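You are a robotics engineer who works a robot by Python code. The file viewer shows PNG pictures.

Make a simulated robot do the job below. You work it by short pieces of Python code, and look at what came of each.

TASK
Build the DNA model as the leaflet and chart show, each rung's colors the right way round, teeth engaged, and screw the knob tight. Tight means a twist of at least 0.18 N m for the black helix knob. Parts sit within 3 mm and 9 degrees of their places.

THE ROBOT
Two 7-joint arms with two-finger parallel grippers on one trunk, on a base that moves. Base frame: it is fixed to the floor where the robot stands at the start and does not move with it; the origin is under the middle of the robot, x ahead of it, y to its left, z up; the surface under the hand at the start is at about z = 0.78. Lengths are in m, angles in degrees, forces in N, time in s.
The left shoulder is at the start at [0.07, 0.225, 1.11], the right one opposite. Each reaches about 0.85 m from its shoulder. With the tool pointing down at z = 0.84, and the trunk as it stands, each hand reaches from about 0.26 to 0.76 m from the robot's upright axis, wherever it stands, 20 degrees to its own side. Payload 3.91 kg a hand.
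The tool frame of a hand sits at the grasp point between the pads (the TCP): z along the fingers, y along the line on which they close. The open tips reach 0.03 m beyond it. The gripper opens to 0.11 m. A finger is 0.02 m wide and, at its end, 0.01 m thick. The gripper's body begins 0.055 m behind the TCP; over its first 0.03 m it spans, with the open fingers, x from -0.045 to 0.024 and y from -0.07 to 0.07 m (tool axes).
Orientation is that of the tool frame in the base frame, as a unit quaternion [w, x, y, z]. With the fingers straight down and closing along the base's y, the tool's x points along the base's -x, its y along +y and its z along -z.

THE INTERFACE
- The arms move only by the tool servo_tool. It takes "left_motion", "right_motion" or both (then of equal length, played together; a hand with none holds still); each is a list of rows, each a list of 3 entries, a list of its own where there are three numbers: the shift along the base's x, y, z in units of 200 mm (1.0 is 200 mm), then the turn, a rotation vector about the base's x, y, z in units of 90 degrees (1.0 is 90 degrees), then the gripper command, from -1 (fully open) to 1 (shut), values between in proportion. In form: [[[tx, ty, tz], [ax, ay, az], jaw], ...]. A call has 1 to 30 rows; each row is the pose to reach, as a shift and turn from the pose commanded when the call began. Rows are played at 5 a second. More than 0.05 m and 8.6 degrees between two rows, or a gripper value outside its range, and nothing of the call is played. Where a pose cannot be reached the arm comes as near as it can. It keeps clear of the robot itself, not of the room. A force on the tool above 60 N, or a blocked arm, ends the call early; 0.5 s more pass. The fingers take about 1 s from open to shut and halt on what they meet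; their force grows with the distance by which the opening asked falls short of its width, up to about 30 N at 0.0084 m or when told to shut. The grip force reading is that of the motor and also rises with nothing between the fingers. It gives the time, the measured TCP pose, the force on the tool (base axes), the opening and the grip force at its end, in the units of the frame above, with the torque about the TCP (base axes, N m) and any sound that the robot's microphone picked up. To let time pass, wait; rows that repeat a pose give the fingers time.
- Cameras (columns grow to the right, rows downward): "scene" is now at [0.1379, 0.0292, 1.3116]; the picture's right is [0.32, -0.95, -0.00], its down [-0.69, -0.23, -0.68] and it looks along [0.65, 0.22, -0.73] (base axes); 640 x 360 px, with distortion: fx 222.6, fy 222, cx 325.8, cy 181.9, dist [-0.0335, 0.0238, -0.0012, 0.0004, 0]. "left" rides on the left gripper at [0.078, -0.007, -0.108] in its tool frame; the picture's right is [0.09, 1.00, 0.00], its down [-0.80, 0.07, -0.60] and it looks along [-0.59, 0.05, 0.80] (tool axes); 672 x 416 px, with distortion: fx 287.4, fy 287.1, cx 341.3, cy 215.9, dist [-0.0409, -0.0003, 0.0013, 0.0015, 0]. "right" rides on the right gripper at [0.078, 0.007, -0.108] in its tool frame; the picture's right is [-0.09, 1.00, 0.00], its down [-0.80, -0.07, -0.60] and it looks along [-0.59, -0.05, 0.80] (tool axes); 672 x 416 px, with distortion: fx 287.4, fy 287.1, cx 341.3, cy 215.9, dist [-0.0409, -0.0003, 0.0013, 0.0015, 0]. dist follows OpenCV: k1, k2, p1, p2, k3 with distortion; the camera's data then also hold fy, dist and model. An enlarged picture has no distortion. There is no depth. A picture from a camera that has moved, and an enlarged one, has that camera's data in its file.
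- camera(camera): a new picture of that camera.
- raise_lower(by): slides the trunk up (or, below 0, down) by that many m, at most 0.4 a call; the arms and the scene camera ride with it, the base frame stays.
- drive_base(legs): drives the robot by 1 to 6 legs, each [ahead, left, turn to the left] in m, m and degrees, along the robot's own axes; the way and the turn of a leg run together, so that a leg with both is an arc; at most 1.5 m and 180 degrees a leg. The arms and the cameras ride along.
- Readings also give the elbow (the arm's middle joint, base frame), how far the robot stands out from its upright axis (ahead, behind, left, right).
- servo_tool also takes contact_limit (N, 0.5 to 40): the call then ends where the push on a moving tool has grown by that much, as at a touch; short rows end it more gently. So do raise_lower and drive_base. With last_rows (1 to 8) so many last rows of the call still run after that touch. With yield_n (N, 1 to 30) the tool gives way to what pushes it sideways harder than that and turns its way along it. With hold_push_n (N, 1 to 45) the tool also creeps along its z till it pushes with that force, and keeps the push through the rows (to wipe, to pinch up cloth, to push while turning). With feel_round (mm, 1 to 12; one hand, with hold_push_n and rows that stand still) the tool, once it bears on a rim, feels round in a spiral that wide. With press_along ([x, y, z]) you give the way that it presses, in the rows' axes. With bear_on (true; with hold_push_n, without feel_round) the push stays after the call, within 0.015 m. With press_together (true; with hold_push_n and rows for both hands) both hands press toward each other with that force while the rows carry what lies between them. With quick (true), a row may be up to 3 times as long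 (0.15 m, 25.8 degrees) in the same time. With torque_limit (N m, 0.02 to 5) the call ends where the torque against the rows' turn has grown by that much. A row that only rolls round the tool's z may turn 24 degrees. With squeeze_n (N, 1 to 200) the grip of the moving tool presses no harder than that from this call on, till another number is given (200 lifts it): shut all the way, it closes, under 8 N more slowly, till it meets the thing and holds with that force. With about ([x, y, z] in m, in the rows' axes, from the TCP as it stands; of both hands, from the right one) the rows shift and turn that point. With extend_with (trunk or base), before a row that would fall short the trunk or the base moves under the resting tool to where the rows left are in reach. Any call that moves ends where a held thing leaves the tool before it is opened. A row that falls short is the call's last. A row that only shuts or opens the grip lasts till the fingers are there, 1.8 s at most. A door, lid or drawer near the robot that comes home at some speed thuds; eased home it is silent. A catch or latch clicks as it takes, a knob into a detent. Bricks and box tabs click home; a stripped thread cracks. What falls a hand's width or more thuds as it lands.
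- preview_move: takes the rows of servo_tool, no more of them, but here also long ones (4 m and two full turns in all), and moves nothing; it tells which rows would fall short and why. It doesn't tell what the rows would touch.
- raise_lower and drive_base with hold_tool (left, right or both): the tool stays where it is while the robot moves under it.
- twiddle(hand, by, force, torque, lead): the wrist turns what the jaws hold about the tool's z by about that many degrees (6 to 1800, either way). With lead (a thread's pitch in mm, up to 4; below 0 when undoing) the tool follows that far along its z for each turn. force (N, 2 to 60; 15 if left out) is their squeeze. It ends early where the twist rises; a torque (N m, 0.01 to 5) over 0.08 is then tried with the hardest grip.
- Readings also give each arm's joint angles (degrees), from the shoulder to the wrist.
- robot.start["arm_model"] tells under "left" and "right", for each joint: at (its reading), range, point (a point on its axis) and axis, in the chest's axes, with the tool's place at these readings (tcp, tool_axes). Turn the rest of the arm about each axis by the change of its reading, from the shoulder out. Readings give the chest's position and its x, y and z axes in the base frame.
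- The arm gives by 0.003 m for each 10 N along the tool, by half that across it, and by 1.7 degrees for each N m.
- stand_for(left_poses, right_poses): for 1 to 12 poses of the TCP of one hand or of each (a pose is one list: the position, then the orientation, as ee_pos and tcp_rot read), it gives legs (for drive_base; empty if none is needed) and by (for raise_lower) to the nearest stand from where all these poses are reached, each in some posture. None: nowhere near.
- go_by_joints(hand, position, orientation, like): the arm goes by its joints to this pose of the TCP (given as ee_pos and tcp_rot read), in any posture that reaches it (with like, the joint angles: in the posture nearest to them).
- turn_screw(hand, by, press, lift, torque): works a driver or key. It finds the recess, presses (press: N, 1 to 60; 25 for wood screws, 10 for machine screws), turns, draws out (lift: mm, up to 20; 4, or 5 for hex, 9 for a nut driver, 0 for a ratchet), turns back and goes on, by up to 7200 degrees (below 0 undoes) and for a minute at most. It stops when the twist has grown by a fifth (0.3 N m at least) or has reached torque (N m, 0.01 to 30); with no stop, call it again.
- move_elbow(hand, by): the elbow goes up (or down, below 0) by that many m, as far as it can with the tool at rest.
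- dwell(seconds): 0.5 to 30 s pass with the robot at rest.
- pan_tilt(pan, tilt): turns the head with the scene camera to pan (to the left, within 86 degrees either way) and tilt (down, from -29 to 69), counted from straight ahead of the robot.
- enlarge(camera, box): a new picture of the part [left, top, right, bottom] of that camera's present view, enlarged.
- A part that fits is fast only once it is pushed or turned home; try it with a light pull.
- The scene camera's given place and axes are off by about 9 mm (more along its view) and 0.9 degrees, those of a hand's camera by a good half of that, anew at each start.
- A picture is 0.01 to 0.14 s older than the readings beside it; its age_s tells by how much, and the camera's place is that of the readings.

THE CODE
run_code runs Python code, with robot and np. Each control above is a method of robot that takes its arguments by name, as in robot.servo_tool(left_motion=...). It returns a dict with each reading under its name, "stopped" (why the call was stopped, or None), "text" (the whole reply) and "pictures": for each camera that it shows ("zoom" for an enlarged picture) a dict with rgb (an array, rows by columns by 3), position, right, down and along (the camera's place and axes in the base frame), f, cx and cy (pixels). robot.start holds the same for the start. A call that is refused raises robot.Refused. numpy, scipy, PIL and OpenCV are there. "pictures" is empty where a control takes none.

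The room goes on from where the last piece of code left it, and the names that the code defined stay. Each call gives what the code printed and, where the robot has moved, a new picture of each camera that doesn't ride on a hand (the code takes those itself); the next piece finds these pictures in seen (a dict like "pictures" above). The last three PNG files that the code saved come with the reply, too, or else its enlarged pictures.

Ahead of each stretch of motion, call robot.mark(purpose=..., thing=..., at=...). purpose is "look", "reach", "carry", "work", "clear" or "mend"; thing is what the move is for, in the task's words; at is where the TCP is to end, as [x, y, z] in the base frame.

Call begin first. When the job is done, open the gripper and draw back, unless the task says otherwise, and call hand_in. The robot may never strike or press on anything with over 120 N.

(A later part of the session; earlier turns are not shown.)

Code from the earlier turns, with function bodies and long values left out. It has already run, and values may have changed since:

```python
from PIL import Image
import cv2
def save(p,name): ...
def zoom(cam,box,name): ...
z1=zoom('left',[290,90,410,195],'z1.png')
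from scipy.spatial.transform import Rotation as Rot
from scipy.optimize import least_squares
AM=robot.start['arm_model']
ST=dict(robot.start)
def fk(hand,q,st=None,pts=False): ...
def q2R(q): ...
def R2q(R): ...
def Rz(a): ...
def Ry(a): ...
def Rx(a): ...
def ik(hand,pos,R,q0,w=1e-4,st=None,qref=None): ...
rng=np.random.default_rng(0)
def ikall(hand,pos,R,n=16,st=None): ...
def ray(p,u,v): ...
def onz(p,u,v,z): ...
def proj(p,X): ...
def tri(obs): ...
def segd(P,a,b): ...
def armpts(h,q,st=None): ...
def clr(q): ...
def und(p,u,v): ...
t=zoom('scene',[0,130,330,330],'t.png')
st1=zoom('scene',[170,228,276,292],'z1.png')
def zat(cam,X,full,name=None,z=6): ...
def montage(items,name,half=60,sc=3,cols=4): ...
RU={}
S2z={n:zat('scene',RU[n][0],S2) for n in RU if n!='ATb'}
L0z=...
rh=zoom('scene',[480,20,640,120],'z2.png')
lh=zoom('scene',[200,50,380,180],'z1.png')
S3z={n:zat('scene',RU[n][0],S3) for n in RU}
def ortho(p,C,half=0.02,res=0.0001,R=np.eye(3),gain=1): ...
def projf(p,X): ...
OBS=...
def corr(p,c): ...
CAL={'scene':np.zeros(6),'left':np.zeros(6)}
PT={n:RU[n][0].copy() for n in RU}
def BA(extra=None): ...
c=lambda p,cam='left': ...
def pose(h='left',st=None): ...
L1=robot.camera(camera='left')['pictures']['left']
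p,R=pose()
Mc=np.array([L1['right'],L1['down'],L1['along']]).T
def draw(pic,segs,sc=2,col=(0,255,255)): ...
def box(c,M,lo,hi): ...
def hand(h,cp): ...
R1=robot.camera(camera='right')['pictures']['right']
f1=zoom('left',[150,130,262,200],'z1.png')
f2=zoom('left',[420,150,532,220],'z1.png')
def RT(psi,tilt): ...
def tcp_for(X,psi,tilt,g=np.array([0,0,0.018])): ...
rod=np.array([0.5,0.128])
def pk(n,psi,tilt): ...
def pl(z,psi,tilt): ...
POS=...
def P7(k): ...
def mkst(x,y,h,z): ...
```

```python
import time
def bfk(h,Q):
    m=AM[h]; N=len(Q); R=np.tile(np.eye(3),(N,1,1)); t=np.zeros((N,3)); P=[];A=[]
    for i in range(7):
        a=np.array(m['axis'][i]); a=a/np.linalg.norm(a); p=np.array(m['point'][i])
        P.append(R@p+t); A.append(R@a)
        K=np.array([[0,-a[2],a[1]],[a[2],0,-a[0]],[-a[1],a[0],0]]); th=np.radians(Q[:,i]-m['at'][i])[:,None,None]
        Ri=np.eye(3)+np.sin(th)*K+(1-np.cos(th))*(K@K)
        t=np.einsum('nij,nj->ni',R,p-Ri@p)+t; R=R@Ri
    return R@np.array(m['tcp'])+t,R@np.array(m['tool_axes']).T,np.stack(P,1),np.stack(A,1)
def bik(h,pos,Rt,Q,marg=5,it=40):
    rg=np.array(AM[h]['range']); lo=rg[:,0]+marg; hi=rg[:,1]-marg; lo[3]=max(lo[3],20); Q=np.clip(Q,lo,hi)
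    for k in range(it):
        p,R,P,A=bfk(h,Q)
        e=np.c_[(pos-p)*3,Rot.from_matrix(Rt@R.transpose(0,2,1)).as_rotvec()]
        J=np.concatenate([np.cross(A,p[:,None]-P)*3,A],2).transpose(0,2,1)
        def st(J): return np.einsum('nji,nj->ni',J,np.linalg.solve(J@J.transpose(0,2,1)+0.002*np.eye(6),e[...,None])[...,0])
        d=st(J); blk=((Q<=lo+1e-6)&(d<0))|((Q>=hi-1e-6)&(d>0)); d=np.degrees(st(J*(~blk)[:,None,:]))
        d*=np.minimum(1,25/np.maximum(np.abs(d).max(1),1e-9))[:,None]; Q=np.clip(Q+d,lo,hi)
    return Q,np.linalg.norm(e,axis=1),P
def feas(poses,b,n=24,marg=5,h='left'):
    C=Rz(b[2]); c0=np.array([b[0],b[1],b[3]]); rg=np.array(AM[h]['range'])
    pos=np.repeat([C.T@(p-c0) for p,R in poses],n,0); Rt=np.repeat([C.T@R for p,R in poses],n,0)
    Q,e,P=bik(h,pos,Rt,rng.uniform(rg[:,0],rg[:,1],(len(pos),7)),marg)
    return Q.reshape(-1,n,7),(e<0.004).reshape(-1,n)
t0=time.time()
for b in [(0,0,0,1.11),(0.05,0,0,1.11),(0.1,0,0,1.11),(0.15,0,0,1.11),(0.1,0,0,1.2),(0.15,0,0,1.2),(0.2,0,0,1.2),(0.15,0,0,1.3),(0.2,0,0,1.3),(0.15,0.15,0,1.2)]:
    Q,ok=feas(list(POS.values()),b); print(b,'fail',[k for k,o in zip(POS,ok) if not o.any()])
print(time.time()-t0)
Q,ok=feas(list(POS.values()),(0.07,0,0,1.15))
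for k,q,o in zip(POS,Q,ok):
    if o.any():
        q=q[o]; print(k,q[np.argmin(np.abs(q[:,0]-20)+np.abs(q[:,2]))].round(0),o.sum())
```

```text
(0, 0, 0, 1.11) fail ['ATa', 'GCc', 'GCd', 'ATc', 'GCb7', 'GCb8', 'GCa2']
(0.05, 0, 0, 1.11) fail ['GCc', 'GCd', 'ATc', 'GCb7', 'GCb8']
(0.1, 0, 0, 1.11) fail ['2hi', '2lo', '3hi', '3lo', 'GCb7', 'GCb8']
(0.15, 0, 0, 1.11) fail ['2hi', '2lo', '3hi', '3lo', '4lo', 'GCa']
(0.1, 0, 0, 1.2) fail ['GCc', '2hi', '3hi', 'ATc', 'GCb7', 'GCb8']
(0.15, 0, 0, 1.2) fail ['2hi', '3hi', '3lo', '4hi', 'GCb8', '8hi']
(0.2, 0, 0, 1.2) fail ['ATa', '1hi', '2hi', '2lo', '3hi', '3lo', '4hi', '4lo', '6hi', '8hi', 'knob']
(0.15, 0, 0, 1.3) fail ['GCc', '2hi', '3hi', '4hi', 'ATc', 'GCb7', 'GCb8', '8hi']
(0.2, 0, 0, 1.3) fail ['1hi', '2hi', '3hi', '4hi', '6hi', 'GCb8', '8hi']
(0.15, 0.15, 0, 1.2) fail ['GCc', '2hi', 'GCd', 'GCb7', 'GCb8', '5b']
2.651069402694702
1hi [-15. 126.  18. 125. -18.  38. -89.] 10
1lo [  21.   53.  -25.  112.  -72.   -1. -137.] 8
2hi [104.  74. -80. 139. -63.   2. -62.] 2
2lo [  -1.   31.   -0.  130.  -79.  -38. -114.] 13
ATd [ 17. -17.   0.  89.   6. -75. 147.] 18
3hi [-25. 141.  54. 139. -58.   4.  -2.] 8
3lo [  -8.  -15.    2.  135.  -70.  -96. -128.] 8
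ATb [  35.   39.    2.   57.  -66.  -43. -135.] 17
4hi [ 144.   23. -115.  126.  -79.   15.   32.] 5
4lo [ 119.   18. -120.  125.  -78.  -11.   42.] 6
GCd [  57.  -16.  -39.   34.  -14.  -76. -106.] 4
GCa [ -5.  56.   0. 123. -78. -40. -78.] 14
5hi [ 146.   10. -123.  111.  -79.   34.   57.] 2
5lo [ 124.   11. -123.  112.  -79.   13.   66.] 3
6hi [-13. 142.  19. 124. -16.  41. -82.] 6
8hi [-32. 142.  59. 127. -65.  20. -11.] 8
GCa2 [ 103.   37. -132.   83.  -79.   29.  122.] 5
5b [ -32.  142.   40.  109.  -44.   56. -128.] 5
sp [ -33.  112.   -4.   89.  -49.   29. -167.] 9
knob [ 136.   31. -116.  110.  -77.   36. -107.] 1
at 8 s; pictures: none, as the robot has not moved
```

```python
def show(ks,b,n=60):
    Q,ok=feas([POS[k] for k in ks],b,n=n,marg=3); st=mkst(*b)
    for k,q,o in zip(ks,Q,ok):
        print(k,b)
        out=[]
        for x in q[o]:
            if not any(np.abs(x-y).max()<30 for y in out): out.append(x)
        for x in sorted(out,key=lambda x:fk('left',x,st,True)[2][3][2]): print('   ',x.round(0),fk('left',x,st,True)[2][3].round(2))
show(['ATa','1hi','1lo','2hi','2lo','ATd','3hi','3lo','ATb','4hi','4lo','GCa','5hi','5lo'],(0.05,0,0,1.11))
show(['GCc'],(0.12,0,0,1.11))
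```

```text
ATa (0.05, 0, 0, 1.11)
    [  77.   50. -137.   20.   41.   96.  -94.] [0.31 0.45 1.05]
1hi (0.05, 0, 0, 1.11)
    [  80.   61.  -49.  114.  -81.   26. -108.] [0.27 0.48 1.1 ]
    [ 126.   67. -105.  117.  -55.   37. -100.] [0.23 0.49 1.19]
    [ -52.  113.   72.  117.  -54.   37. -100.] [0.23 0.49 1.19]
    [ 156.   59. -143.  119.  -33.   42.  -92.] [0.2  0.48 1.25]
    [-20. 123.  31. 119. -27.  43. -89.] [0.19 0.47 1.27]
    [-10. 144.   6. 120.   8.  45. -75.] [0.18 0.4  1.35]
1lo (0.05, 0, 0, 1.11)
    [  33.   56.  -31.  112.  -73.    4. -131.] [0.23 0.47 0.97]
    [  61.   68.  -70.  114.  -53.   13. -124.] [0.24 0.49 1.05]
    [  87.   69. -101.  115.  -42.   17. -119.] [0.24 0.5  1.1 ]
    [ 121.   60. -144.  117.  -20.   21. -110.] [0.26 0.48 1.18]
    [-46. 137.  13. 117.   5.  22. -99.] [0.29 0.42 1.25]
2hi (0.05, 0, 0, 1.11)
    [ 80.  63. -45. 131. -81.   2. -64.] [0.26 0.49 1.1 ]
    [-63. 110.  93. 133. -64.   8. -61.] [0.22 0.5  1.17]
    [122.  70. -93. 133. -62.   9. -60.] [0.22 0.5  1.17]
    [ 152.   66. -127.  134.  -49.   12.  -57.] [0.19 0.49 1.22]
    [ -5. 128.  24. 135. -29.  16. -52.] [0.15 0.46 1.3 ]
2lo (0.05, 0, 0, 1.11)
    [   3.   -1.  -15.  130.   80. -109.   80.] [0.15 0.22 0.81]
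    [  -3.  -20.   -4.  133.   47. -102.   91.] [0.12 0.12 0.83]
    [ 22.  60. -25. 131. -62. -25. -95.] [0.19 0.48 0.97]
    [ 68.  74. -80. 133. -42. -18. -87.] [0.21 0.51 1.08]
    [  96.   73. -110.  133.  -35.  -17.  -84.] [0.22 0.51 1.12]
    [ 125.   65. -143.  134.  -23.  -15.  -79.] [0.24 0.49 1.18]
    [-43. 126.  21. 134. -12. -14. -74.] [0.25 0.46 1.23]
ATd (0.05, 0, 0, 1.11)
    [ 24. -13.   0.  87. -12. -79. 166.] [0.25 0.16 0.85]
    [  26.   -8.    0.   85.  -36.  -77. -168.] [0.27 0.18 0.85]
    [ 25. -20.  -0.  86.  24. -78. 131.] [0.25 0.12 0.86]
    [  42.   18.  -29.   79.  -65.  -52. -112.] [0.32 0.31 0.91]
    [ 77.  34. -87.  83. -50. -20. -78.] [0.37 0.37 1.06]
    [ 112.   19. -142.   87.  -20.   -1.  -44.] [0.39 0.31 1.2 ]
3hi (0.05, 0, 0, 1.11)
    [-44. 134.  79. 131. -79.   4. -11.] [0.27 0.43 1.27]
    [ 159.   39. -126.  133.  -59.   11.   -7.] [0.22 0.4  1.33]
    [-16. 144.  49. 133. -54.  12.  -6.] [0.2  0.39 1.35]
3lo (0.05, 0, 0, 1.11)
    [   0.   13.  -23.  137.    9.  -99. -169.] [0.14 0.29 0.82]
    [  -2.  -20.    2.  135.  -58. -103. -142.] [0.13 0.12 0.83]
    [  35.   39.  -64.  133.   81. -108.  165.] [0.27 0.4  0.92]
    [ 91.  48. -91. 133. -81. -33. -15.] [0.33 0.44 1.12]
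    [ 122.   41. -123.  134.  -60.  -25.   -9.] [0.32 0.41 1.23]
    [-51. 144.  48. 135. -53. -23.  -7.] [0.32 0.39 1.26]
ATb (0.05, 0, 0, 1.11)
    [ 40.  12.  38.  65. -32. -81. 167.] [0.32 0.3  0.9 ]
    [ 42.   6.  38.  68.   7. -83. 130.] [0.33 0.27 0.9 ]
    [  41.   22.   30.   58.  -58.  -72. -163.] [0.31 0.35 0.91]
    [ 64.   1.  57.  54.  67. -61.  61.] [0.39 0.25 0.99]
    [  54.   53.  -38.   55.  -65.  -20. -115.] [0.28 0.46 1.01]
    [  73.   59.  -75.   59.  -56.   -3. -100.] [0.28 0.47 1.06]
    [  92.   59. -110.   62.  -44.    8.  -86.] [0.29 0.47 1.11]
    [ 93.   4. 111.  56.  62. -13.  23.] [0.41 0.26 1.12]
    [ 108.   54. -141.   66.  -29.   17.  -70.] [0.3  0.46 1.16]
    [108.  15. 143.  63.  42.  10.  -2.] [0.39 0.31 1.19]
    [-62. 144.  -1.  68.   4.  22. -39.] [0.34 0.4  1.21]
4hi (0.05, 0, 0, 1.11)
    [ 147.   23. -115.  119.  -81.   19.   25.] [0.28 0.32 1.35]
4lo (0.05, 0, 0, 1.11)
    [ 124.   21. -118.  123.  -78.   -5.   36.] [0.36 0.31 1.27]
GCa (0.05, 0, 0, 1.11)
    [  -3.    5.    4.  126.   47. -102.  126.] [0.12 0.25 0.81]
    [  -3.   -9.   16.  128.   13. -100.  142.] [0.12 0.18 0.81]
    [   1.  -20.   28.  128.  -17. -100.  157.] [0.14 0.13 0.83]
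    [   1.   23.  -10.  123.   81. -110.  112.] [0.14 0.34 0.83]
    [ 16.  70. -19. 124. -75. -29. -66.] [0.16 0.5  1.01]
    [ 77.  82. -89. 125. -60. -22. -60.] [0.18 0.52 1.1 ]
    [ 126.   76. -143.  126.  -51.  -18.  -56.] [0.19 0.51 1.15]
    [-42. 110.  22. 127. -44. -16. -53.] [0.2  0.5  1.18]
    [-34. 144.  -4. 128. -12. -10. -37.] [0.27 0.4  1.3 ]
5hi (0.05, 0, 0, 1.11)
    [ 150.    8. -126.  104.  -81.   39.   48.] [0.28 0.25 1.36]
5lo (0.05, 0, 0, 1.11)
    [ 130.   10. -124.  109.  -78.   20.   61.] [0.35 0.26 1.3 ]
GCc (0.12, 0, 0, 1.11)
    [  51.  -12.  -35.   43.   38.  -63. -159.] [0.42 0.15 0.94]
    [  54.   -1.  -48.   50.    5.  -71. -120.] [0.44 0.21 0.95]
    [ 63.   3. -58.  46. -29. -67. -83.] [0.46 0.22 0.99]
    [ 76.  -0. -80.  36. -51. -49. -51.] [0.48 0.2  1.04]
    [  91.  -12. -135.   34.  -54.   -6.   -9.] [0.48 0.15 1.1 ]
at 8 s; pictures: none, as the robot has not moved
```

```python
from scipy.interpolate import PchipInterpolator
def fl(x): return [float(v) for v in x]
def brief(r):
    print('stop:',r.get('stopped'),'| pos',r['left_ee_pos'],'F',r['left_ft_force'],'T',r['left_torque'],'gap',r['left_finger_gap'],r['left_gripper_force'],'q',r['left_joint angles'],'elb',r['left_elbow'],'chest',r['chest position'],'t',r['time'])
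    for k in r:
        if k not in robot.start: print('  ',k,r[k])
def snap(cam='left',name=None):
    p=robot.camera(camera=cam)['pictures'][cam]
    if name: save(p,name)
    return p
def gpt(tilt,h=0.017):
    R=RT(0,tilt); return np.array([-0.01,0,0.03])+R.T@np.array([0.010-0.007*tilt/42,0,h])
def grasp_pose(X,psi,tilt,g=None):
    R=RT(psi,tilt); return np.array(X)-R@(gpt(tilt) if g is None else g)
robot.mark(purpose='reach',thing='rung 1 (A-T)',at=fl(grasp_pose(PT['ATa'],-90,42)))
r=robot.drive_base(legs=[[0.12,0,0]]); ST.update(r); brief(r); print(r['robot x, y, heading'])
L2=snap('left','left.png')
p,R=pose(); print(R.T@(L2['position']-p))
```

```text
stop: None | pos [0.5465, 0.282, 1.0338] F [0.6, 0.3, 0.1] T [-0.01, -0.01, 0.0] gap 0.1099 0.2 q [-17.4, 138.2, 31.3, 112.8, -73.5, 43.2, 140.5] elb [0.2749, 0.418, 1.3257] chest [0.1227, -0.0022, 1.1095] t 10.4
[0.1211, 0.0007, -0.1]
[ 0.0779 -0.0057 -0.109 ]
at 10 s; pictures: scene, left.png
```

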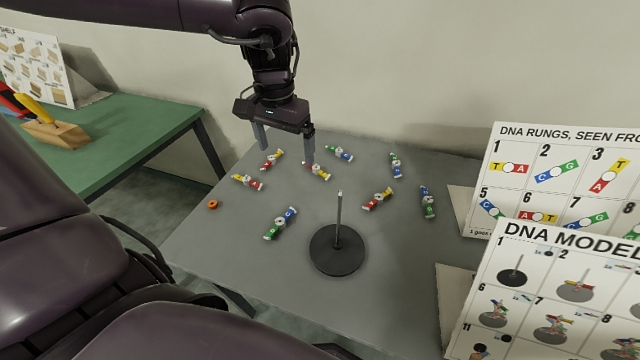

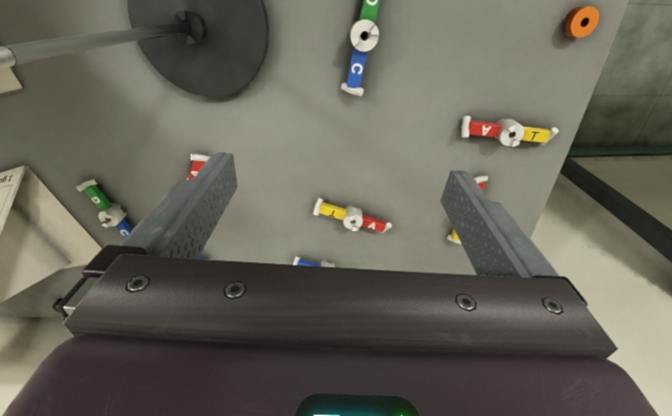

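```python
from scipy.ndimage import map_coordinates, gaussian_filter
from scipy.optimize import minimize
def find_hub(pc,X,half=0.026,srch=0.009,R=np.eye(3),ri=0.0045,ro=0.014,wo=1.0,scales=(0.96,1.0,1.04),res=0.0002):
    im=ortho(pc,X,half,res,R); n=im.shape[0]
    g=np.log(gaussian_filter(im.astype(float).max(2)*0.5+im.astype(float).mean(2)*0.5,1.0)+12)
    a=np.linspace(0,2*np.pi,72,endpoint=False); ca,sa=np.cos(a),np.sin(a)
    def sc(u,v,s,d=2.0):
        u=np.atleast_1d(u)[:,None]; v=np.atleast_1d(v)[:,None]
        def ring(r): return map_coordinates(g,[v+r*sa,u+r*ca],order=1,mode='nearest')
        r1=ri*s/res; r2=ro*s/res
        return np.tanh((ring(r1+d)-ring(r1-d))/0.4).mean(1)+wo*np.tanh((ring(r2-d)-ring(r2+d))/0.3).mean(1)
    k=np.arange(-srch,srch+1e-9,res*2)/res+(n-1)/2; U,V=[x.ravel() for x in np.meshgrid(k,k)]
    best=max(((lambda S:(S.max(),U[S.argmax()],V[S.argmax()],s))(sc(U,V,s,3)) for s in scales))
    o=minimize(lambda x:-sc(x[0],x[1],x[2]/50,1.5)[0],[best[1],best[2],best[3]*50],method='Nelder-Mead',options=dict(initial_simplex=np.array([best[1],best[2],best[3]*50])+np.r_[np.zeros((1,3)),np.eye(3)],xatol=0.02))
    u,v,s=o.x; s/=50
    Xn=np.array(X)-(v-(n-1)/2)*res*R[:,0]-(u-(n-1)/2)*res*R[:,1]
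    vis=im.copy()
    for r_ in (ri,ro):
        for t_ in a[::2]: cv2.circle(vis,(int(round(u+r_*s/res*np.cos(t_))),int(round(v+r_*s/res*np.sin(t_)))),0,(255,0,255),-1)
    return Xn,s,-o.fun,vis
def tiles(ts,name,cols=6):
    ts=list(ts)
    cols=min(cols,len(ts))
    while len(ts)%cols: ts.append(np.zeros_like(ts[0]))
    Image.fromarray(np.vstack([np.hstack(ts[i:i+cols]) for i in range(0,len(ts),cols)])).save(name)
def observe(cam,full,names,z=6):
    out=[];ts=[]
    for n in names:
        zp=zat(cam,PT[n],c(full,cam),z=z); pc=c(zp,cam)
        X,s,q,vis=find_hub(pc,PT[n]); u,v=projf(pc,X)[0]
        print(cam,n,X,(X-PT[n])*1000,round(s,3),round(q,2)); cv2.putText(vis,cam[0]+' '+n,(3,14),0,0.5,(0,255,255),1); ts.append(vis)
        out.append((cam,zp,n,u,v,(1.5 if cam=='scene' else 0.0005*zp['f']/np.linalg.norm(X-zp['position']))))
    return out,ts
S4=seen['scene']
o1,t1=observe('scene',S4,list(RU)+['sp']); o2,t2=observe('left',L2,['GCa','ATa','ATc','GCd','sp'])
tiles(t1+t2,'m.png',7)
S4z={n:zat('scene',PT[n],c(S4,'scene')) for n in ['tip','boss']}; L2z={n:zat('left',PT[n],c(L2)) for n in ['tip','boss']}
Image.fromarray(np.hstack([S4z['tip']['rgb'],S4z['boss']['rgb']])).save('z1.png')
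Image.fromarray(np.hstack([L2z['tip']['rgb'],np.clip(L2z['boss']['rgb']*2.0,0,255).astype(np.uint8)])).save('z2.png')
```

```text
scene ATa [0.5778 0.4919 0.8056] [-0.4428  0.4671  0.    ] 1.0 1.21
scene ATc [0.7266 0.3134 0.8056] [0.1765 0.3498 0.    ] 1.003 1.24
scene ATd [0.6954 0.0813 0.8056] [-0.2051 -0.194   0.    ] 1.002 1.57
scene GCa [0.4912 0.2996 0.8056] [-0.052   0.3618  0.    ] 1.003 1.64
scene GCb [0.8456 0.2804 0.8056] [0.4374 0.3954 0.    ] 1.005 1.17
scene GCc [0.869  0.0728 0.8056] [ 0.347  -0.1153  0.    ] 1.006 1.21
scene GCd [ 0.7504 -0.0534  0.8056] [-0.3536 -0.0414  0.    ] 1.007 1.44
scene ATb [0.702  0.4812 0.8056] [0.0635 0.3354 0.    ] 1.008 1.35
scene sp [0.4532 0.5179 0.8036] [ 1.3038 -0.0999  0.    ] 0.991 1.63
left GCa [0.4897 0.2997 0.8056] [-1.516   0.4516  0.    ] 1.002 1.86
left ATa [0.5754 0.4917 0.8056] [-2.9255  0.3105  0.    ] 0.998 1.35
left ATc [0.7247 0.314  0.8056] [-1.6788  0.9424  0.    ] 1.002 1.24
left GCd [ 0.7511 -0.0539  0.8056] [ 0.3623 -0.5605  0.    ] 1.007 1.3
left sp [0.4536 0.5187 0.8036] [1.6938 0.6813 0.    ] 0.98 1.69
at 10 s; pictures: m.png, z1.png, z2.png
```

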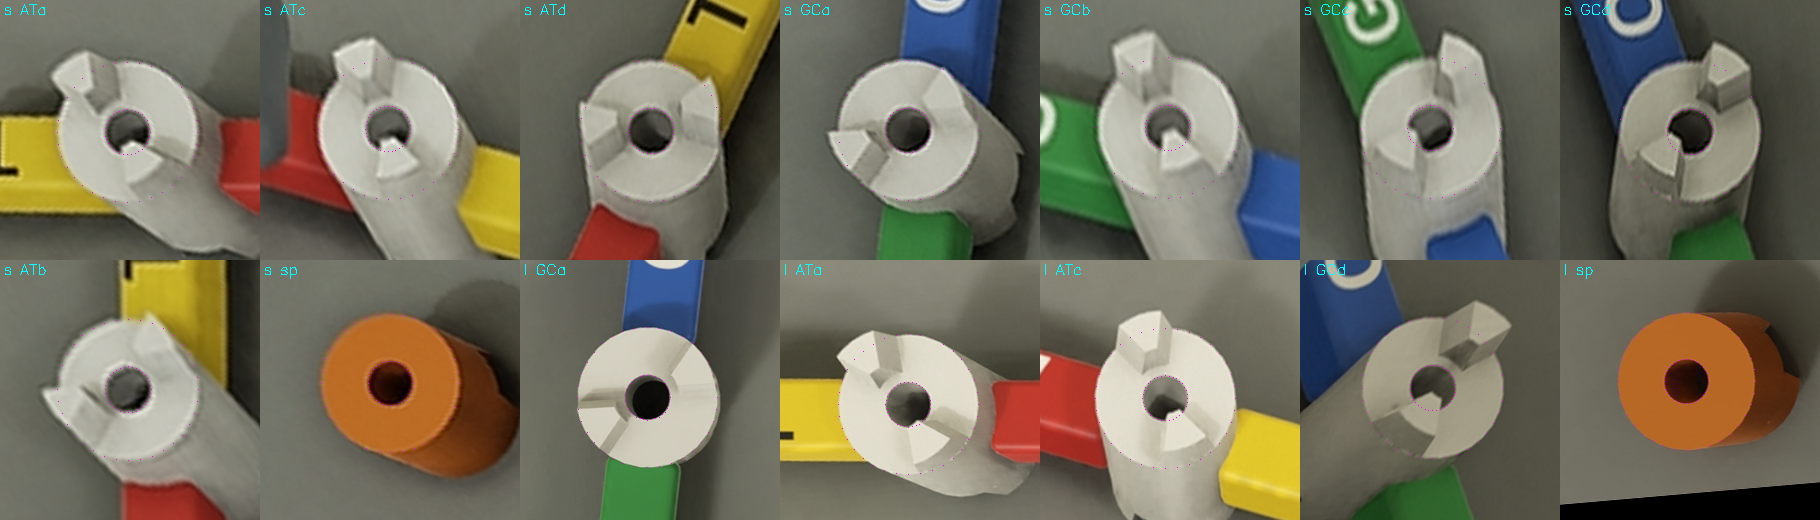

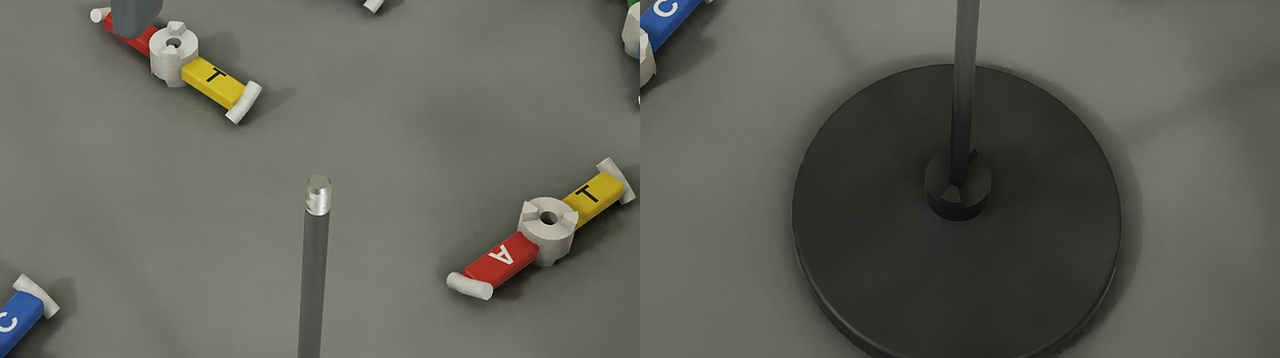

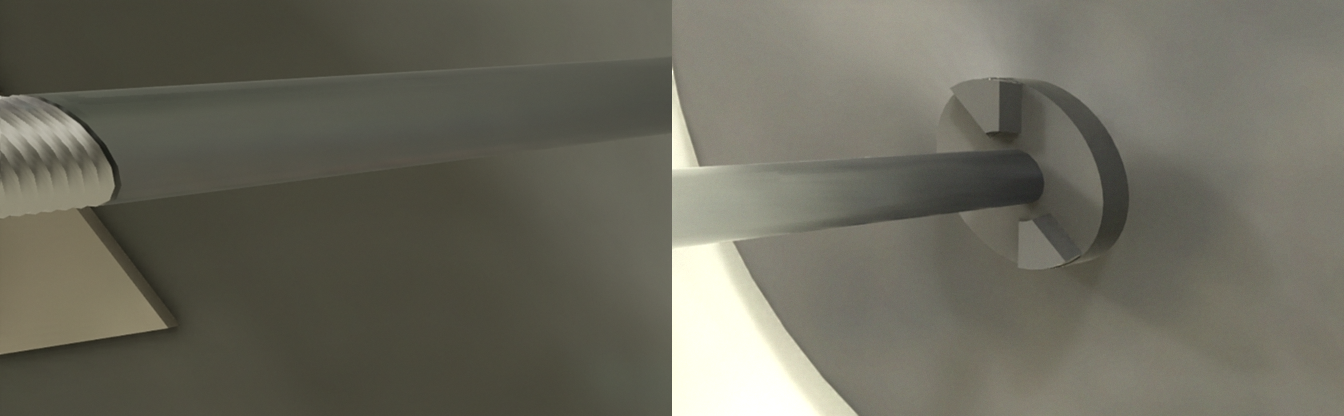

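```python
OBS+=o1+o2+[('scene',S4z['tip'],'tip',319,182,1.5),('scene',S4z['boss'],'boss',318,177,2),('left',L2z['boss'],'boss',347,173,3)]
BA()
CMD=dict(p=pose()[0].copy(),psi=180.,tilt=0.,gap=0.11)
def wp(p=None,psi=None,tilt=None,gap=None): return dict(p=p,psi=psi,tilt=tilt,gap=gap)
def vecs(ws):
    cur=dict(CMD); V=[np.r_[cur['p'],cur['psi'],cur['tilt'],cur['gap']]]
    for w in ws:
        cur.update({k:v for k,v in w.items() if v is not None}); V.append(np.r_[cur['p'],cur['psi'],cur['tilt'],cur['gap']])
    return np.array(V)
def path(ws,step=0.04,ang=8.0,ease=True,minrows=1):
    V=vecs(ws)
    def cost(A):
        Rs=Rot.from_matrix([RT(a[3],a[4]) for a in A])
        return np.maximum(np.linalg.norm(np.diff(A[:,:3],axis=0),axis=1)/step,np.degrees((Rs[1:]*Rs[:-1].inv()).magnitude())/ang)+1e-6
    s=np.r_[0,np.cumsum(cost(V))]; f=PchipInterpolator(s,V); ss=np.linspace(0,s[-1],400); A=f(ss)
    L=np.r_[0,np.cumsum(cost(A))]
    n=max(minrows,1)
    while True:
        w=np.ones(n)
        if ease:
            i=np.arange(n); w=np.minimum(1,np.minimum((i+1)/2.0,(n-i)/3.0)) if n>2 else w*0.5
        if w.sum()>=L[-1]: break
        n+=1
    return f(np.interp(np.cumsum(w)/w.sum()*L[-1],L,ss))
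def torows(A):
    R0=RT(CMD['psi'],CMD['tilt'])
    return [[fl((a[:3]-CMD['p'])/0.2),fl(np.degrees(Rot.from_matrix(RT(a[3],a[4])@R0.T).as_rotvec())/90),float(np.clip(1-2*a[5]/0.11,-1,1))] for a in A]
def play(A,**kw):
    nch=int(np.ceil(len(A)/30))
    for B in np.array_split(A,nch):
        r=robot.servo_tool(left_motion=torows(B),**kw); ST.update(r)
        CMD.update(p=B[-1,:3].copy(),psi=B[-1,3],tilt=B[-1,4],gap=B[-1,5])
        p,R=pose(); er=np.degrees(Rot.from_matrix(R@RT(CMD['psi'],CMD['tilt']).T).as_rotvec())
        brief(r); print('   rows',len(B),'err mm',(p-CMD['p'])*1000,'deg',er.round(2))
        if r.get('stopped'):
            CMD['p']=p.copy(); break
    return r
def go(ws,step=0.04,ang=8.0,ease=True,minrows=1,**kw): return play(path(ws,step,ang,ease,minrows),**kw)
def prev(ws):
    A=path(ws,ease=False); idx=np.unique(np.linspace(0,len(A)-1,min(30,len(A))).round().astype(int))
    t=robot.preview_move(left_motion=torows(A[idx]))['text']; print(len(A),t)
    if 'short' in t: print(np.c_[np.arange(1,len(idx)+1),A[idx]])
G=grasp_pose(PT['ATa'],-90,42)
W=[wp([0.56,0.42,1.0],20,12,0.09),wp(G+[0,0,0.06],-90,42,0.06),wp(G),wp(G+[0,-0.02,0.12]),wp(grasp_pose(PT['tip']+[0,0,0.04],-79,42),-79),wp(grasp_pose(PT['boss']+[0,0,0.022],-79,42))]
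prev(W)
```

```text
cost 9.031133271885734 {'scene': array([ 0.0013, -0.0013, -0.0166,  0.0051, -0.0108, -0.004 ]), 'left': array([-0.0026, -0.0014,  0.0015, -0.    ,  0.0004,  0.0011])} sd [0.0013 0.0025 0.0023 0.002  0.0017 0.0016 0.0015 0.0021 0.0028 0.0033 0.0022 0.002 ]
ATa [0.5738 0.4903 0.8085] [0.0016 0.0016 0.0034]
ATb [0.6973 0.4803 0.8085] [0.0021 0.0019 0.0034]
ATc [0.722  0.3135 0.8085] [0.0019 0.0016 0.0034]
ATd [0.6919 0.0829 0.8085] [0.0018 0.0014 0.0034]
GCa [0.4884 0.2991 0.8085] [0.0013 0.0012 0.0034]
GCb [0.8403 0.2809 0.8085] [0.0023 0.0018 0.0034]
GCc [0.8643 0.0748 0.8085] [0.0022 0.0017 0.0034]
GCd [ 0.7472 -0.051   0.8085] [0.0019 0.0015 0.0034]
boss [0.4929 0.1289 0.821 ] [0.0013 0.0011 0.0034]
sp [0.4521 0.5213 0.8006] [0.0014 0.0016 0.0034]
tip [0.4929 0.1289 1.0181] [0.0014 0.0011 0.0032]
[]
55 left hand would fall short: row 13, 14, 15, 16, 17, 18, 23, 24, 25, 26, 27, 28, 29, 30 (row 13: joint 5, 7 at its end (1 is at the shoulder); short by 0.004 m and 115.0 degrees; another posture of the arm reaches the last pose; with extend_with the robot looks for a place from which the rows are in reach)
[[  1.       0.547    0.2891   1.0337 172.1335   0.0387   0.1096]
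 [  2.       0.548    0.3033   1.0329 156.4033   0.3394   0.1086]
 [  3.       0.5492   0.3173   1.0314 140.6808   0.9182   0.1073]
 [  4.       0.5504   0.3311   1.0292 124.9698   1.7508   0.1057]
 [  5.       0.551    0.338    1.0278 117.1193   2.2546   0.1049]
 [  6.       0.5523   0.3516   1.0247 101.4294   3.4213   0.1029]
 [  7.       0.5537   0.365    1.0209  85.7549   4.7792   0.1007]
 [  8.       0.5551   0.3784   1.0167  70.0957   6.3029   0.0984]
 [  9.       0.5566   0.3915   1.0119  54.4506   7.9664   0.0959]
 [ 10.       0.5581   0.4045   1.0067  38.8181   9.7441   0.0933]
 [ 11.       0.5597   0.4174   1.0012  23.1959  11.6097   0.0906]
 [ 12.       0.5605   0.4237   0.9983  15.3993  12.6404   0.0891]
 [ 13.       0.5622   0.4361   0.9923  -0.0538  15.5855   0.0857]
 [ 14.       0.5641   0.4482   0.9855 -15.3558  19.2445   0.0819]
 [ 15.       0.566    0.4601   0.9775 -30.5488  23.3338   0.0778]
 [ 16.       0.5679   0.4718   0.9675 -45.6574  27.7248   0.0735]
 [ 17.       0.5699   0.4835   0.9543 -60.6964  32.3499   0.0691]
 [ 18.       0.5719   0.495    0.935  -75.6719  37.1736   0.0645]
 [ 19.       0.5738   0.5058   0.8888 -89.7256  41.9046   0.0601]
 [ 20.       0.5738   0.506    0.8495 -90.      42.       0.06  ]
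 [ 21.       0.5738   0.5001   0.8698 -90.      42.       0.06  ]
 [ 22.       0.5736   0.4829   0.9461 -89.9765  42.       0.06  ]
 [ 23.       0.5608   0.4199   0.9899 -88.2951  42.       0.06  ]
 [ 24.       0.5433   0.3484   1.0175 -86.0004  42.       0.06  ]
 [ 25.       0.5246   0.2752   1.0394 -83.5415  42.       0.06  ]
 [ 26.       0.5051   0.2012   1.0579 -80.9948  42.       0.06  ]
 [ 27.       0.4952   0.164    1.0661 -79.6969  42.       0.06  ]
 [ 28.       0.4899   0.1443   1.0124 -79.      42.       0.06  ]
 [ 29.       0.4899   0.1443   0.9337 -79.      42.       0.06  ]
 [ 30.       0.4899   0.1443   0.855  -79.      42.       0.06  ]]
at 10 s; pictures: scene
```

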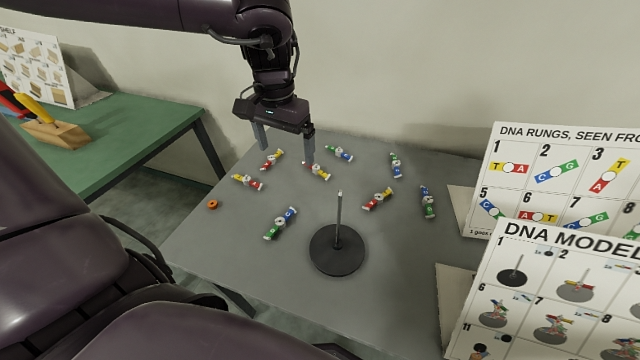

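```python
def torows(A):
    R0=RT(CMD['psi'],CMD['tilt']); rows=[]; last=np.zeros(3)
    for a in A:
        v=np.degrees(Rot.from_matrix(RT(a[3],a[4])@R0.T).as_rotvec()); n=np.linalg.norm(v)
        if n>1:
            v2=v*(n-360)/n
            if np.linalg.norm(v2-last)<np.linalg.norm(v-last): v=v2
        last=v; rows.append([fl((a[:3]-CMD['p'])/0.2),fl(v/90),float(np.clip(1-2*a[5]/0.11,-1,1))])
    return rows
def prev(ws):
    A=path(ws,ease=False); idx=np.unique(np.linspace(0,len(A)-1,min(30,len(A))).round().astype(int))
    t=robot.preview_move(left_motion=torows(A[idx]))['text']; print(len(A),t)
    if 'would fall short' in t:
        import re
        k=int(re.search(r'row (\d+)',t).group(1)); print('  at',A[idx[k-1]]); return False
    return True
prev(W)
```

```text
55 every row is in reach
at 10 s; pictures: scene
```

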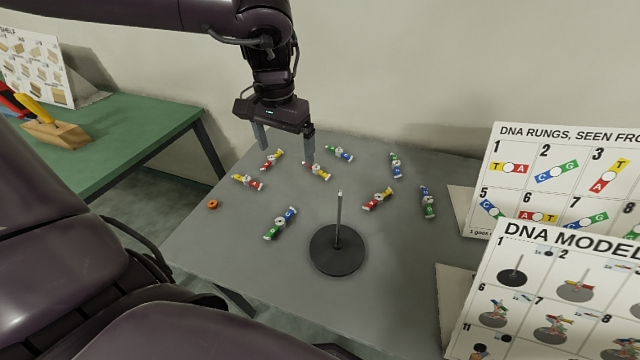

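```python
robot.mark(purpose='reach',thing='rung 1 (A-T)',at=fl(G))
A=path(W[:2]); k=len(A)*11//20
r=play(A[:k])
L3=snap('left','left.png')
p,R=pose(); print(R.T@(L3['position']-p))
```

```text
stop: None | pos [0.5578, 0.4104, 1.0044] F [0.6, -0.2, -0.2] T [0.0, 0.0, 0.03] gap 0.0919 0.1 q [-5.4, 133.2, 6.4, 111.9, -65.4, 29.3, -20.5] elb [0.2288, 0.4422, 1.3142] chest [0.1241, -0.0022, 1.1085] t 15.5
   left joints allow a turn about the tool's z of [150.0, -190.0]
   rows 19 err mm [-0.8742  1.1504 -0.3418] deg [-0.17  0.18  0.17]
[ 0.0775 -0.0069 -0.1083]
at 16 s; pictures: scene, left.png
```

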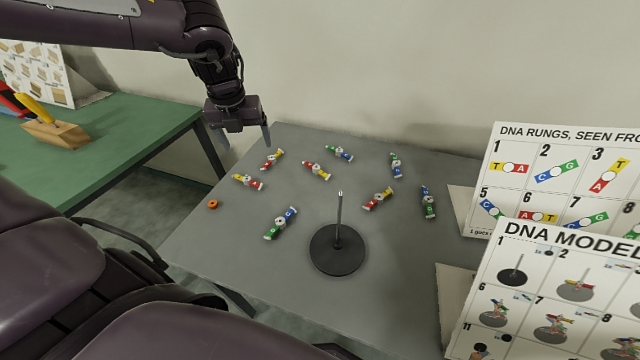

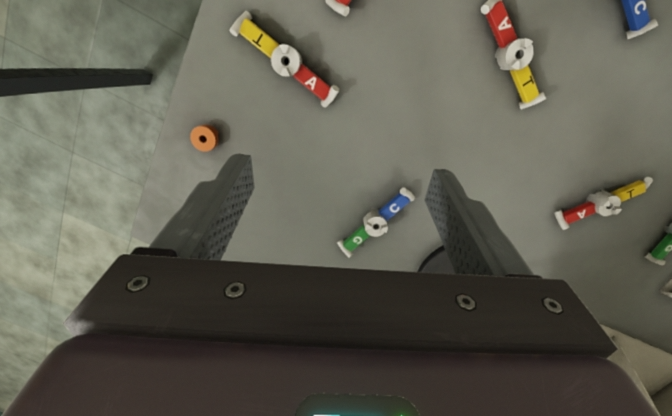

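```python
R2=snap('right','right.png')
o3,t3=observe('left',L3,['GCa','ATa','ATc','ATd','sp']); tiles(t3,'m.png')
OBS+=o3; BA()
zoom('scene',[430,170,640,290],'z1.png');
```

```text
left GCa [0.4969 0.3062 0.8085] [8.4734 7.1014 0.    ] 0.994 1.59
left ATa [0.5814 0.497  0.8085] [7.5992 6.6999 0.    ] 0.994 1.75
left ATc [0.7296 0.3209 0.8085] [7.6164 7.4048 0.    ] 0.99 1.42
left ATd [0.7006 0.0899 0.8085] [8.6309 7.0683 0.    ] 0.996 1.19
left sp [0.4604 0.528  0.8006] [8.3212 6.6279 0.    ] 0.989 1.72
cost 21.165503915538636 {'scene': array([ 0.0026, -0.0058, -0.0176,  0.003 , -0.0111, -0.0037]), 'left': array([-0.0013,  0.0027,  0.0028, -0.0005,  0.0004,  0.0018])} sd [0.0011 0.0021 0.0022 0.0018 0.0014 0.0008 0.0006 0.0018 0.0026 0.0027 0.0013 0.0013]
ATa [0.5788 0.4939 0.8069] [0.0004 0.0004 0.0033]
ATb [0.7033 0.4836 0.8068] [0.0011 0.001  0.0033]
ATc [0.7281 0.3157 0.8068] [0.0005 0.0003 0.0033]
ATd [0.6984 0.083  0.8067] [0.0007 0.0005 0.0033]
GCa [0.493  0.3012 0.8068] [0.0004 0.0003 0.0033]
GCb [0.8473 0.2824 0.8068] [0.0012 0.0007 0.0033]
GCc [0.8715 0.0747 0.8068] [0.0013 0.0007 0.0033]
GCd [ 0.7536 -0.0523  0.8068] [0.0009 0.0006 0.0033]
boss [0.4974 0.1294 0.82  ] [0.0006 0.0004 0.0033]
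sp [0.4565 0.5249 0.7996] [0.0004 0.0005 0.0033]
tip [0.4974 0.1294 1.0191] [0.0006 0.0004 0.0031]
[('left', 'GCa', (2.3, -4.7)), ('left', 'boss', (-0.9, -5.0))]
at 16 s; pictures: right.png, m.png, z1.png
```

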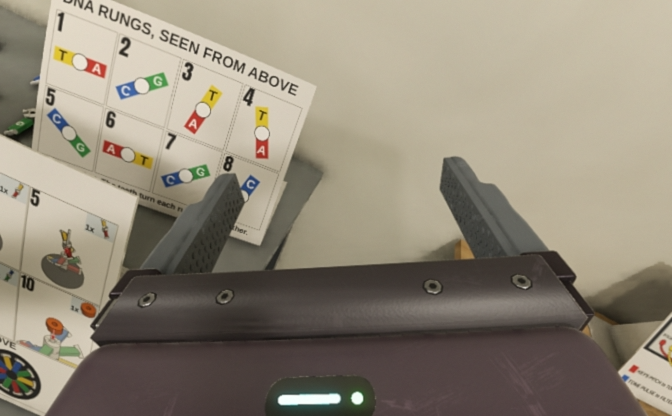

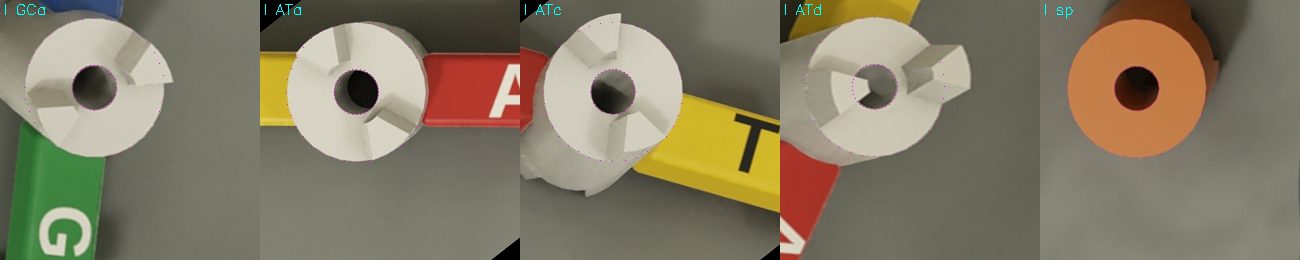

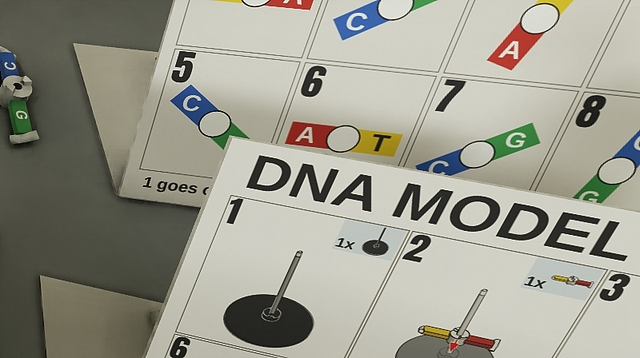

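```python
def colmask(im):
    h=cv2.cvtColor(im,cv2.COLOR_RGB2HSV).astype(int); H,S,V=h[...,0],h[...,1],h[...,2]; s=(S>110)&(V>45)
    return {'A':s&((H<7)|(H>170)),'T':s&(H>18)&(H<34),'G':s&(H>50)&(H<82),'C':s&(H>98)&(H<122)}
def rung_yaw(pc,X,psi,cols,R=np.eye(3),dz=0.006,use=(0,1),r0=0.022,r1=0.046):
    # fit the long edges of the arms' top faces; cols = (colour toward psi, other)
    res=0.0002; Rr=R@Rz(psi); im=ortho(pc,np.array(X)-dz*R[:,2],0.062,res,Rr); n=im.shape[0]; M=colmask(im); pts=[]
    for k in use:
        sg=1-2*k
        for rr in np.arange(r0,r1,0.0005):
            row=int(round((n-1)/2-sg*rr/res)); j=np.where(M[cols[k]][row,n//2-80:n//2+80])[0]+n//2-80
            if len(j)>30: pts.append((sg*rr,((n-1)/2-j.min())*res,((n-1)/2-j.max())*res))
    pts=np.array(pts); a=[np.polyfit(pts[:,0],pts[:,i],1) for i in (1,2)]
    return [round(psi+float(np.degrees(np.arctan(x[0]))),2) for x in a],[round(x[1]*1000,1) for x in a],im
y=rung_yaw(c(zat('left',PT['ATa'],c(L3),z=3)),PT['ATa'],-90,'AT'); print(y[:2])
G=grasp_pose(PT['ATa'],np.mean(y[0]),42)
robot.mark(purpose='reach',thing='rung 1 (A-T)',at=fl(G))
r=go([wp(G+[0,0,0.045],np.mean(y[0]),42,0.06)])
L4=snap('left','left.png')
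p,R=pose(); print(R.T@(L4['position']-p))
o4,t4=observe('left',L4,['ATa','ATb','sp']); tiles(t4,'m.png')
zoom('scene',[230,105,400,200],'z1.png');
```

```text
([-90.67, -90.15], [np.float64(7.8), np.float64(-7.7)])
stop: None | pos [0.576, 0.511, 0.8644] F [-0.4, 0.0, -0.4] T [0.01, -0.02, 0.0] gap 0.0589 0.1 q [-46.9, 122.0, -4.4, 66.4, -11.6, 80.5, -143.8] elb [0.3179, 0.4838, 1.201] chest [0.1248, 0.0001, 1.1095] t 19.9
   left joints allow a turn about the tool's z of [90.0, -360.0]
   rows 18 err mm [-2.9137  1.4948  0.5404] deg [-0.28  0.01 -0.03]
[ 0.0782 -0.0082 -0.1078]
left ATa [0.5803 0.4965 0.8069] [1.4784 2.6274 0.    ] 0.991 1.62
left ATb [0.7035 0.4864 0.8068] [0.1965 2.8162 0.    ] 0.989 1.36
left sp [0.459  0.528  0.7996] [2.5068 3.1396 0.    ] 0.994 1.71
at 20 s; pictures: scene, left.png, m.png, z1.png
```

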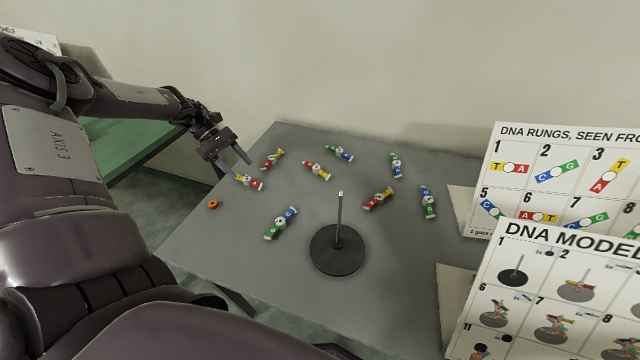

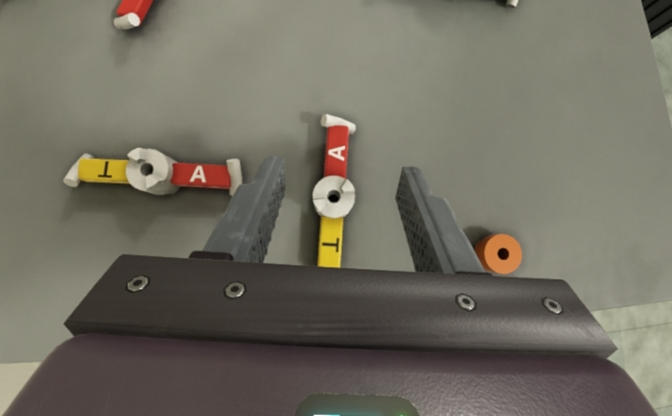

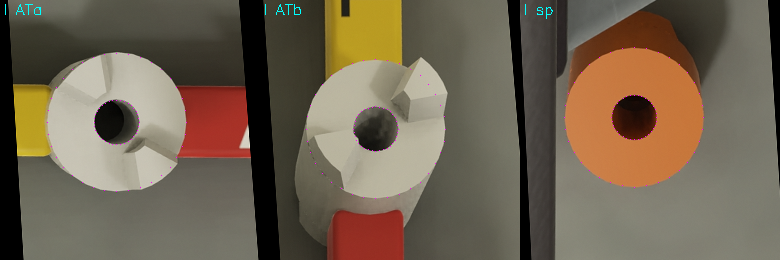

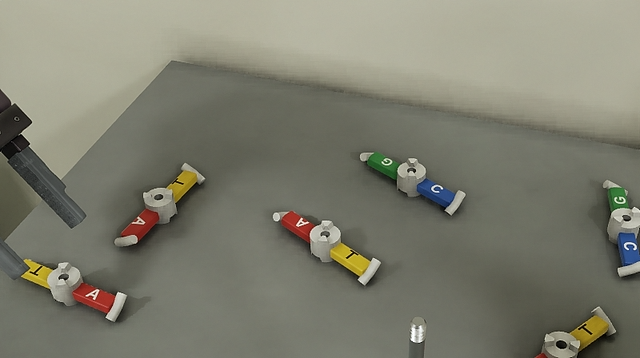

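```python
OBS+=o4; BA()
f3=zoom('left',[220,140,332,210],'z1.png'); f4=zoom('left',[360,150,472,220],'z1.png')
def crop(p,x,y,h=60,sc=4,g=1.6):
    im=np.asarray(p['rgb'])[y-h:y+h,x-h:x+h]; im=np.clip(cv2.resize(im,None,fx=sc,fy=sc,interpolation=cv2.INTER_CUBIC)*g,0,255).astype(np.uint8)
    cv2.putText(im,f'{x-h},{y-h}',(3,14),0,0.5,(255,0,0),1); return im
Image.fromarray(np.vstack([np.clip(np.hstack([a['rgb'],b['rgb']])*1.5,0,255).astype(np.uint8) for a,b in [(f1,f2),(f3,f4)]])).save('z1.png')
```

```text
cost 24.676178075456694 {'scene': array([ 0.0024, -0.0037, -0.0153,  0.0026, -0.0105, -0.0038]), 'left': array([-0.0005,  0.0003,  0.0058, -0.0017, -0.0014,  0.0016])} sd [0.001  0.0013 0.0009 0.0017 0.0013 0.0007 0.0004 0.0007 0.001  0.0025 0.001  0.0013]
ATa [0.5793 0.494  0.803 ] [0.0003 0.0003 0.001 ]
ATb [0.7038 0.4836 0.8029] [0.0005 0.0005 0.001 ]
ATc [0.7286 0.3157 0.8029] [0.0004 0.0003 0.001 ]
ATd [0.6988 0.083  0.8028] [0.0005 0.0005 0.001 ]
GCa [0.4933 0.3013 0.8029] [0.0003 0.0003 0.001 ]
GCb [0.8478 0.2823 0.8029] [0.0011 0.0007 0.001 ]
GCc [0.872  0.0744 0.8029] [0.0011 0.0007 0.001 ]
GCd [ 0.7541 -0.0529  0.803 ] [0.0008 0.0006 0.001 ]
boss [0.4976 0.1294 0.8161] [0.0005 0.0004 0.0012]
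sp [0.457  0.5254 0.7951] [0.0003 0.0004 0.0008]
tip [0.4976 0.1294 1.0155] [0.0005 0.0004 0.0012]
[('left', 'GCa', (2.0, -4.8)), ('left', 'boss', (-0.9, -5.3)), ('left', 'boss', (-2.9, 4.8))]
at 20 s; pictures: z1.png
```

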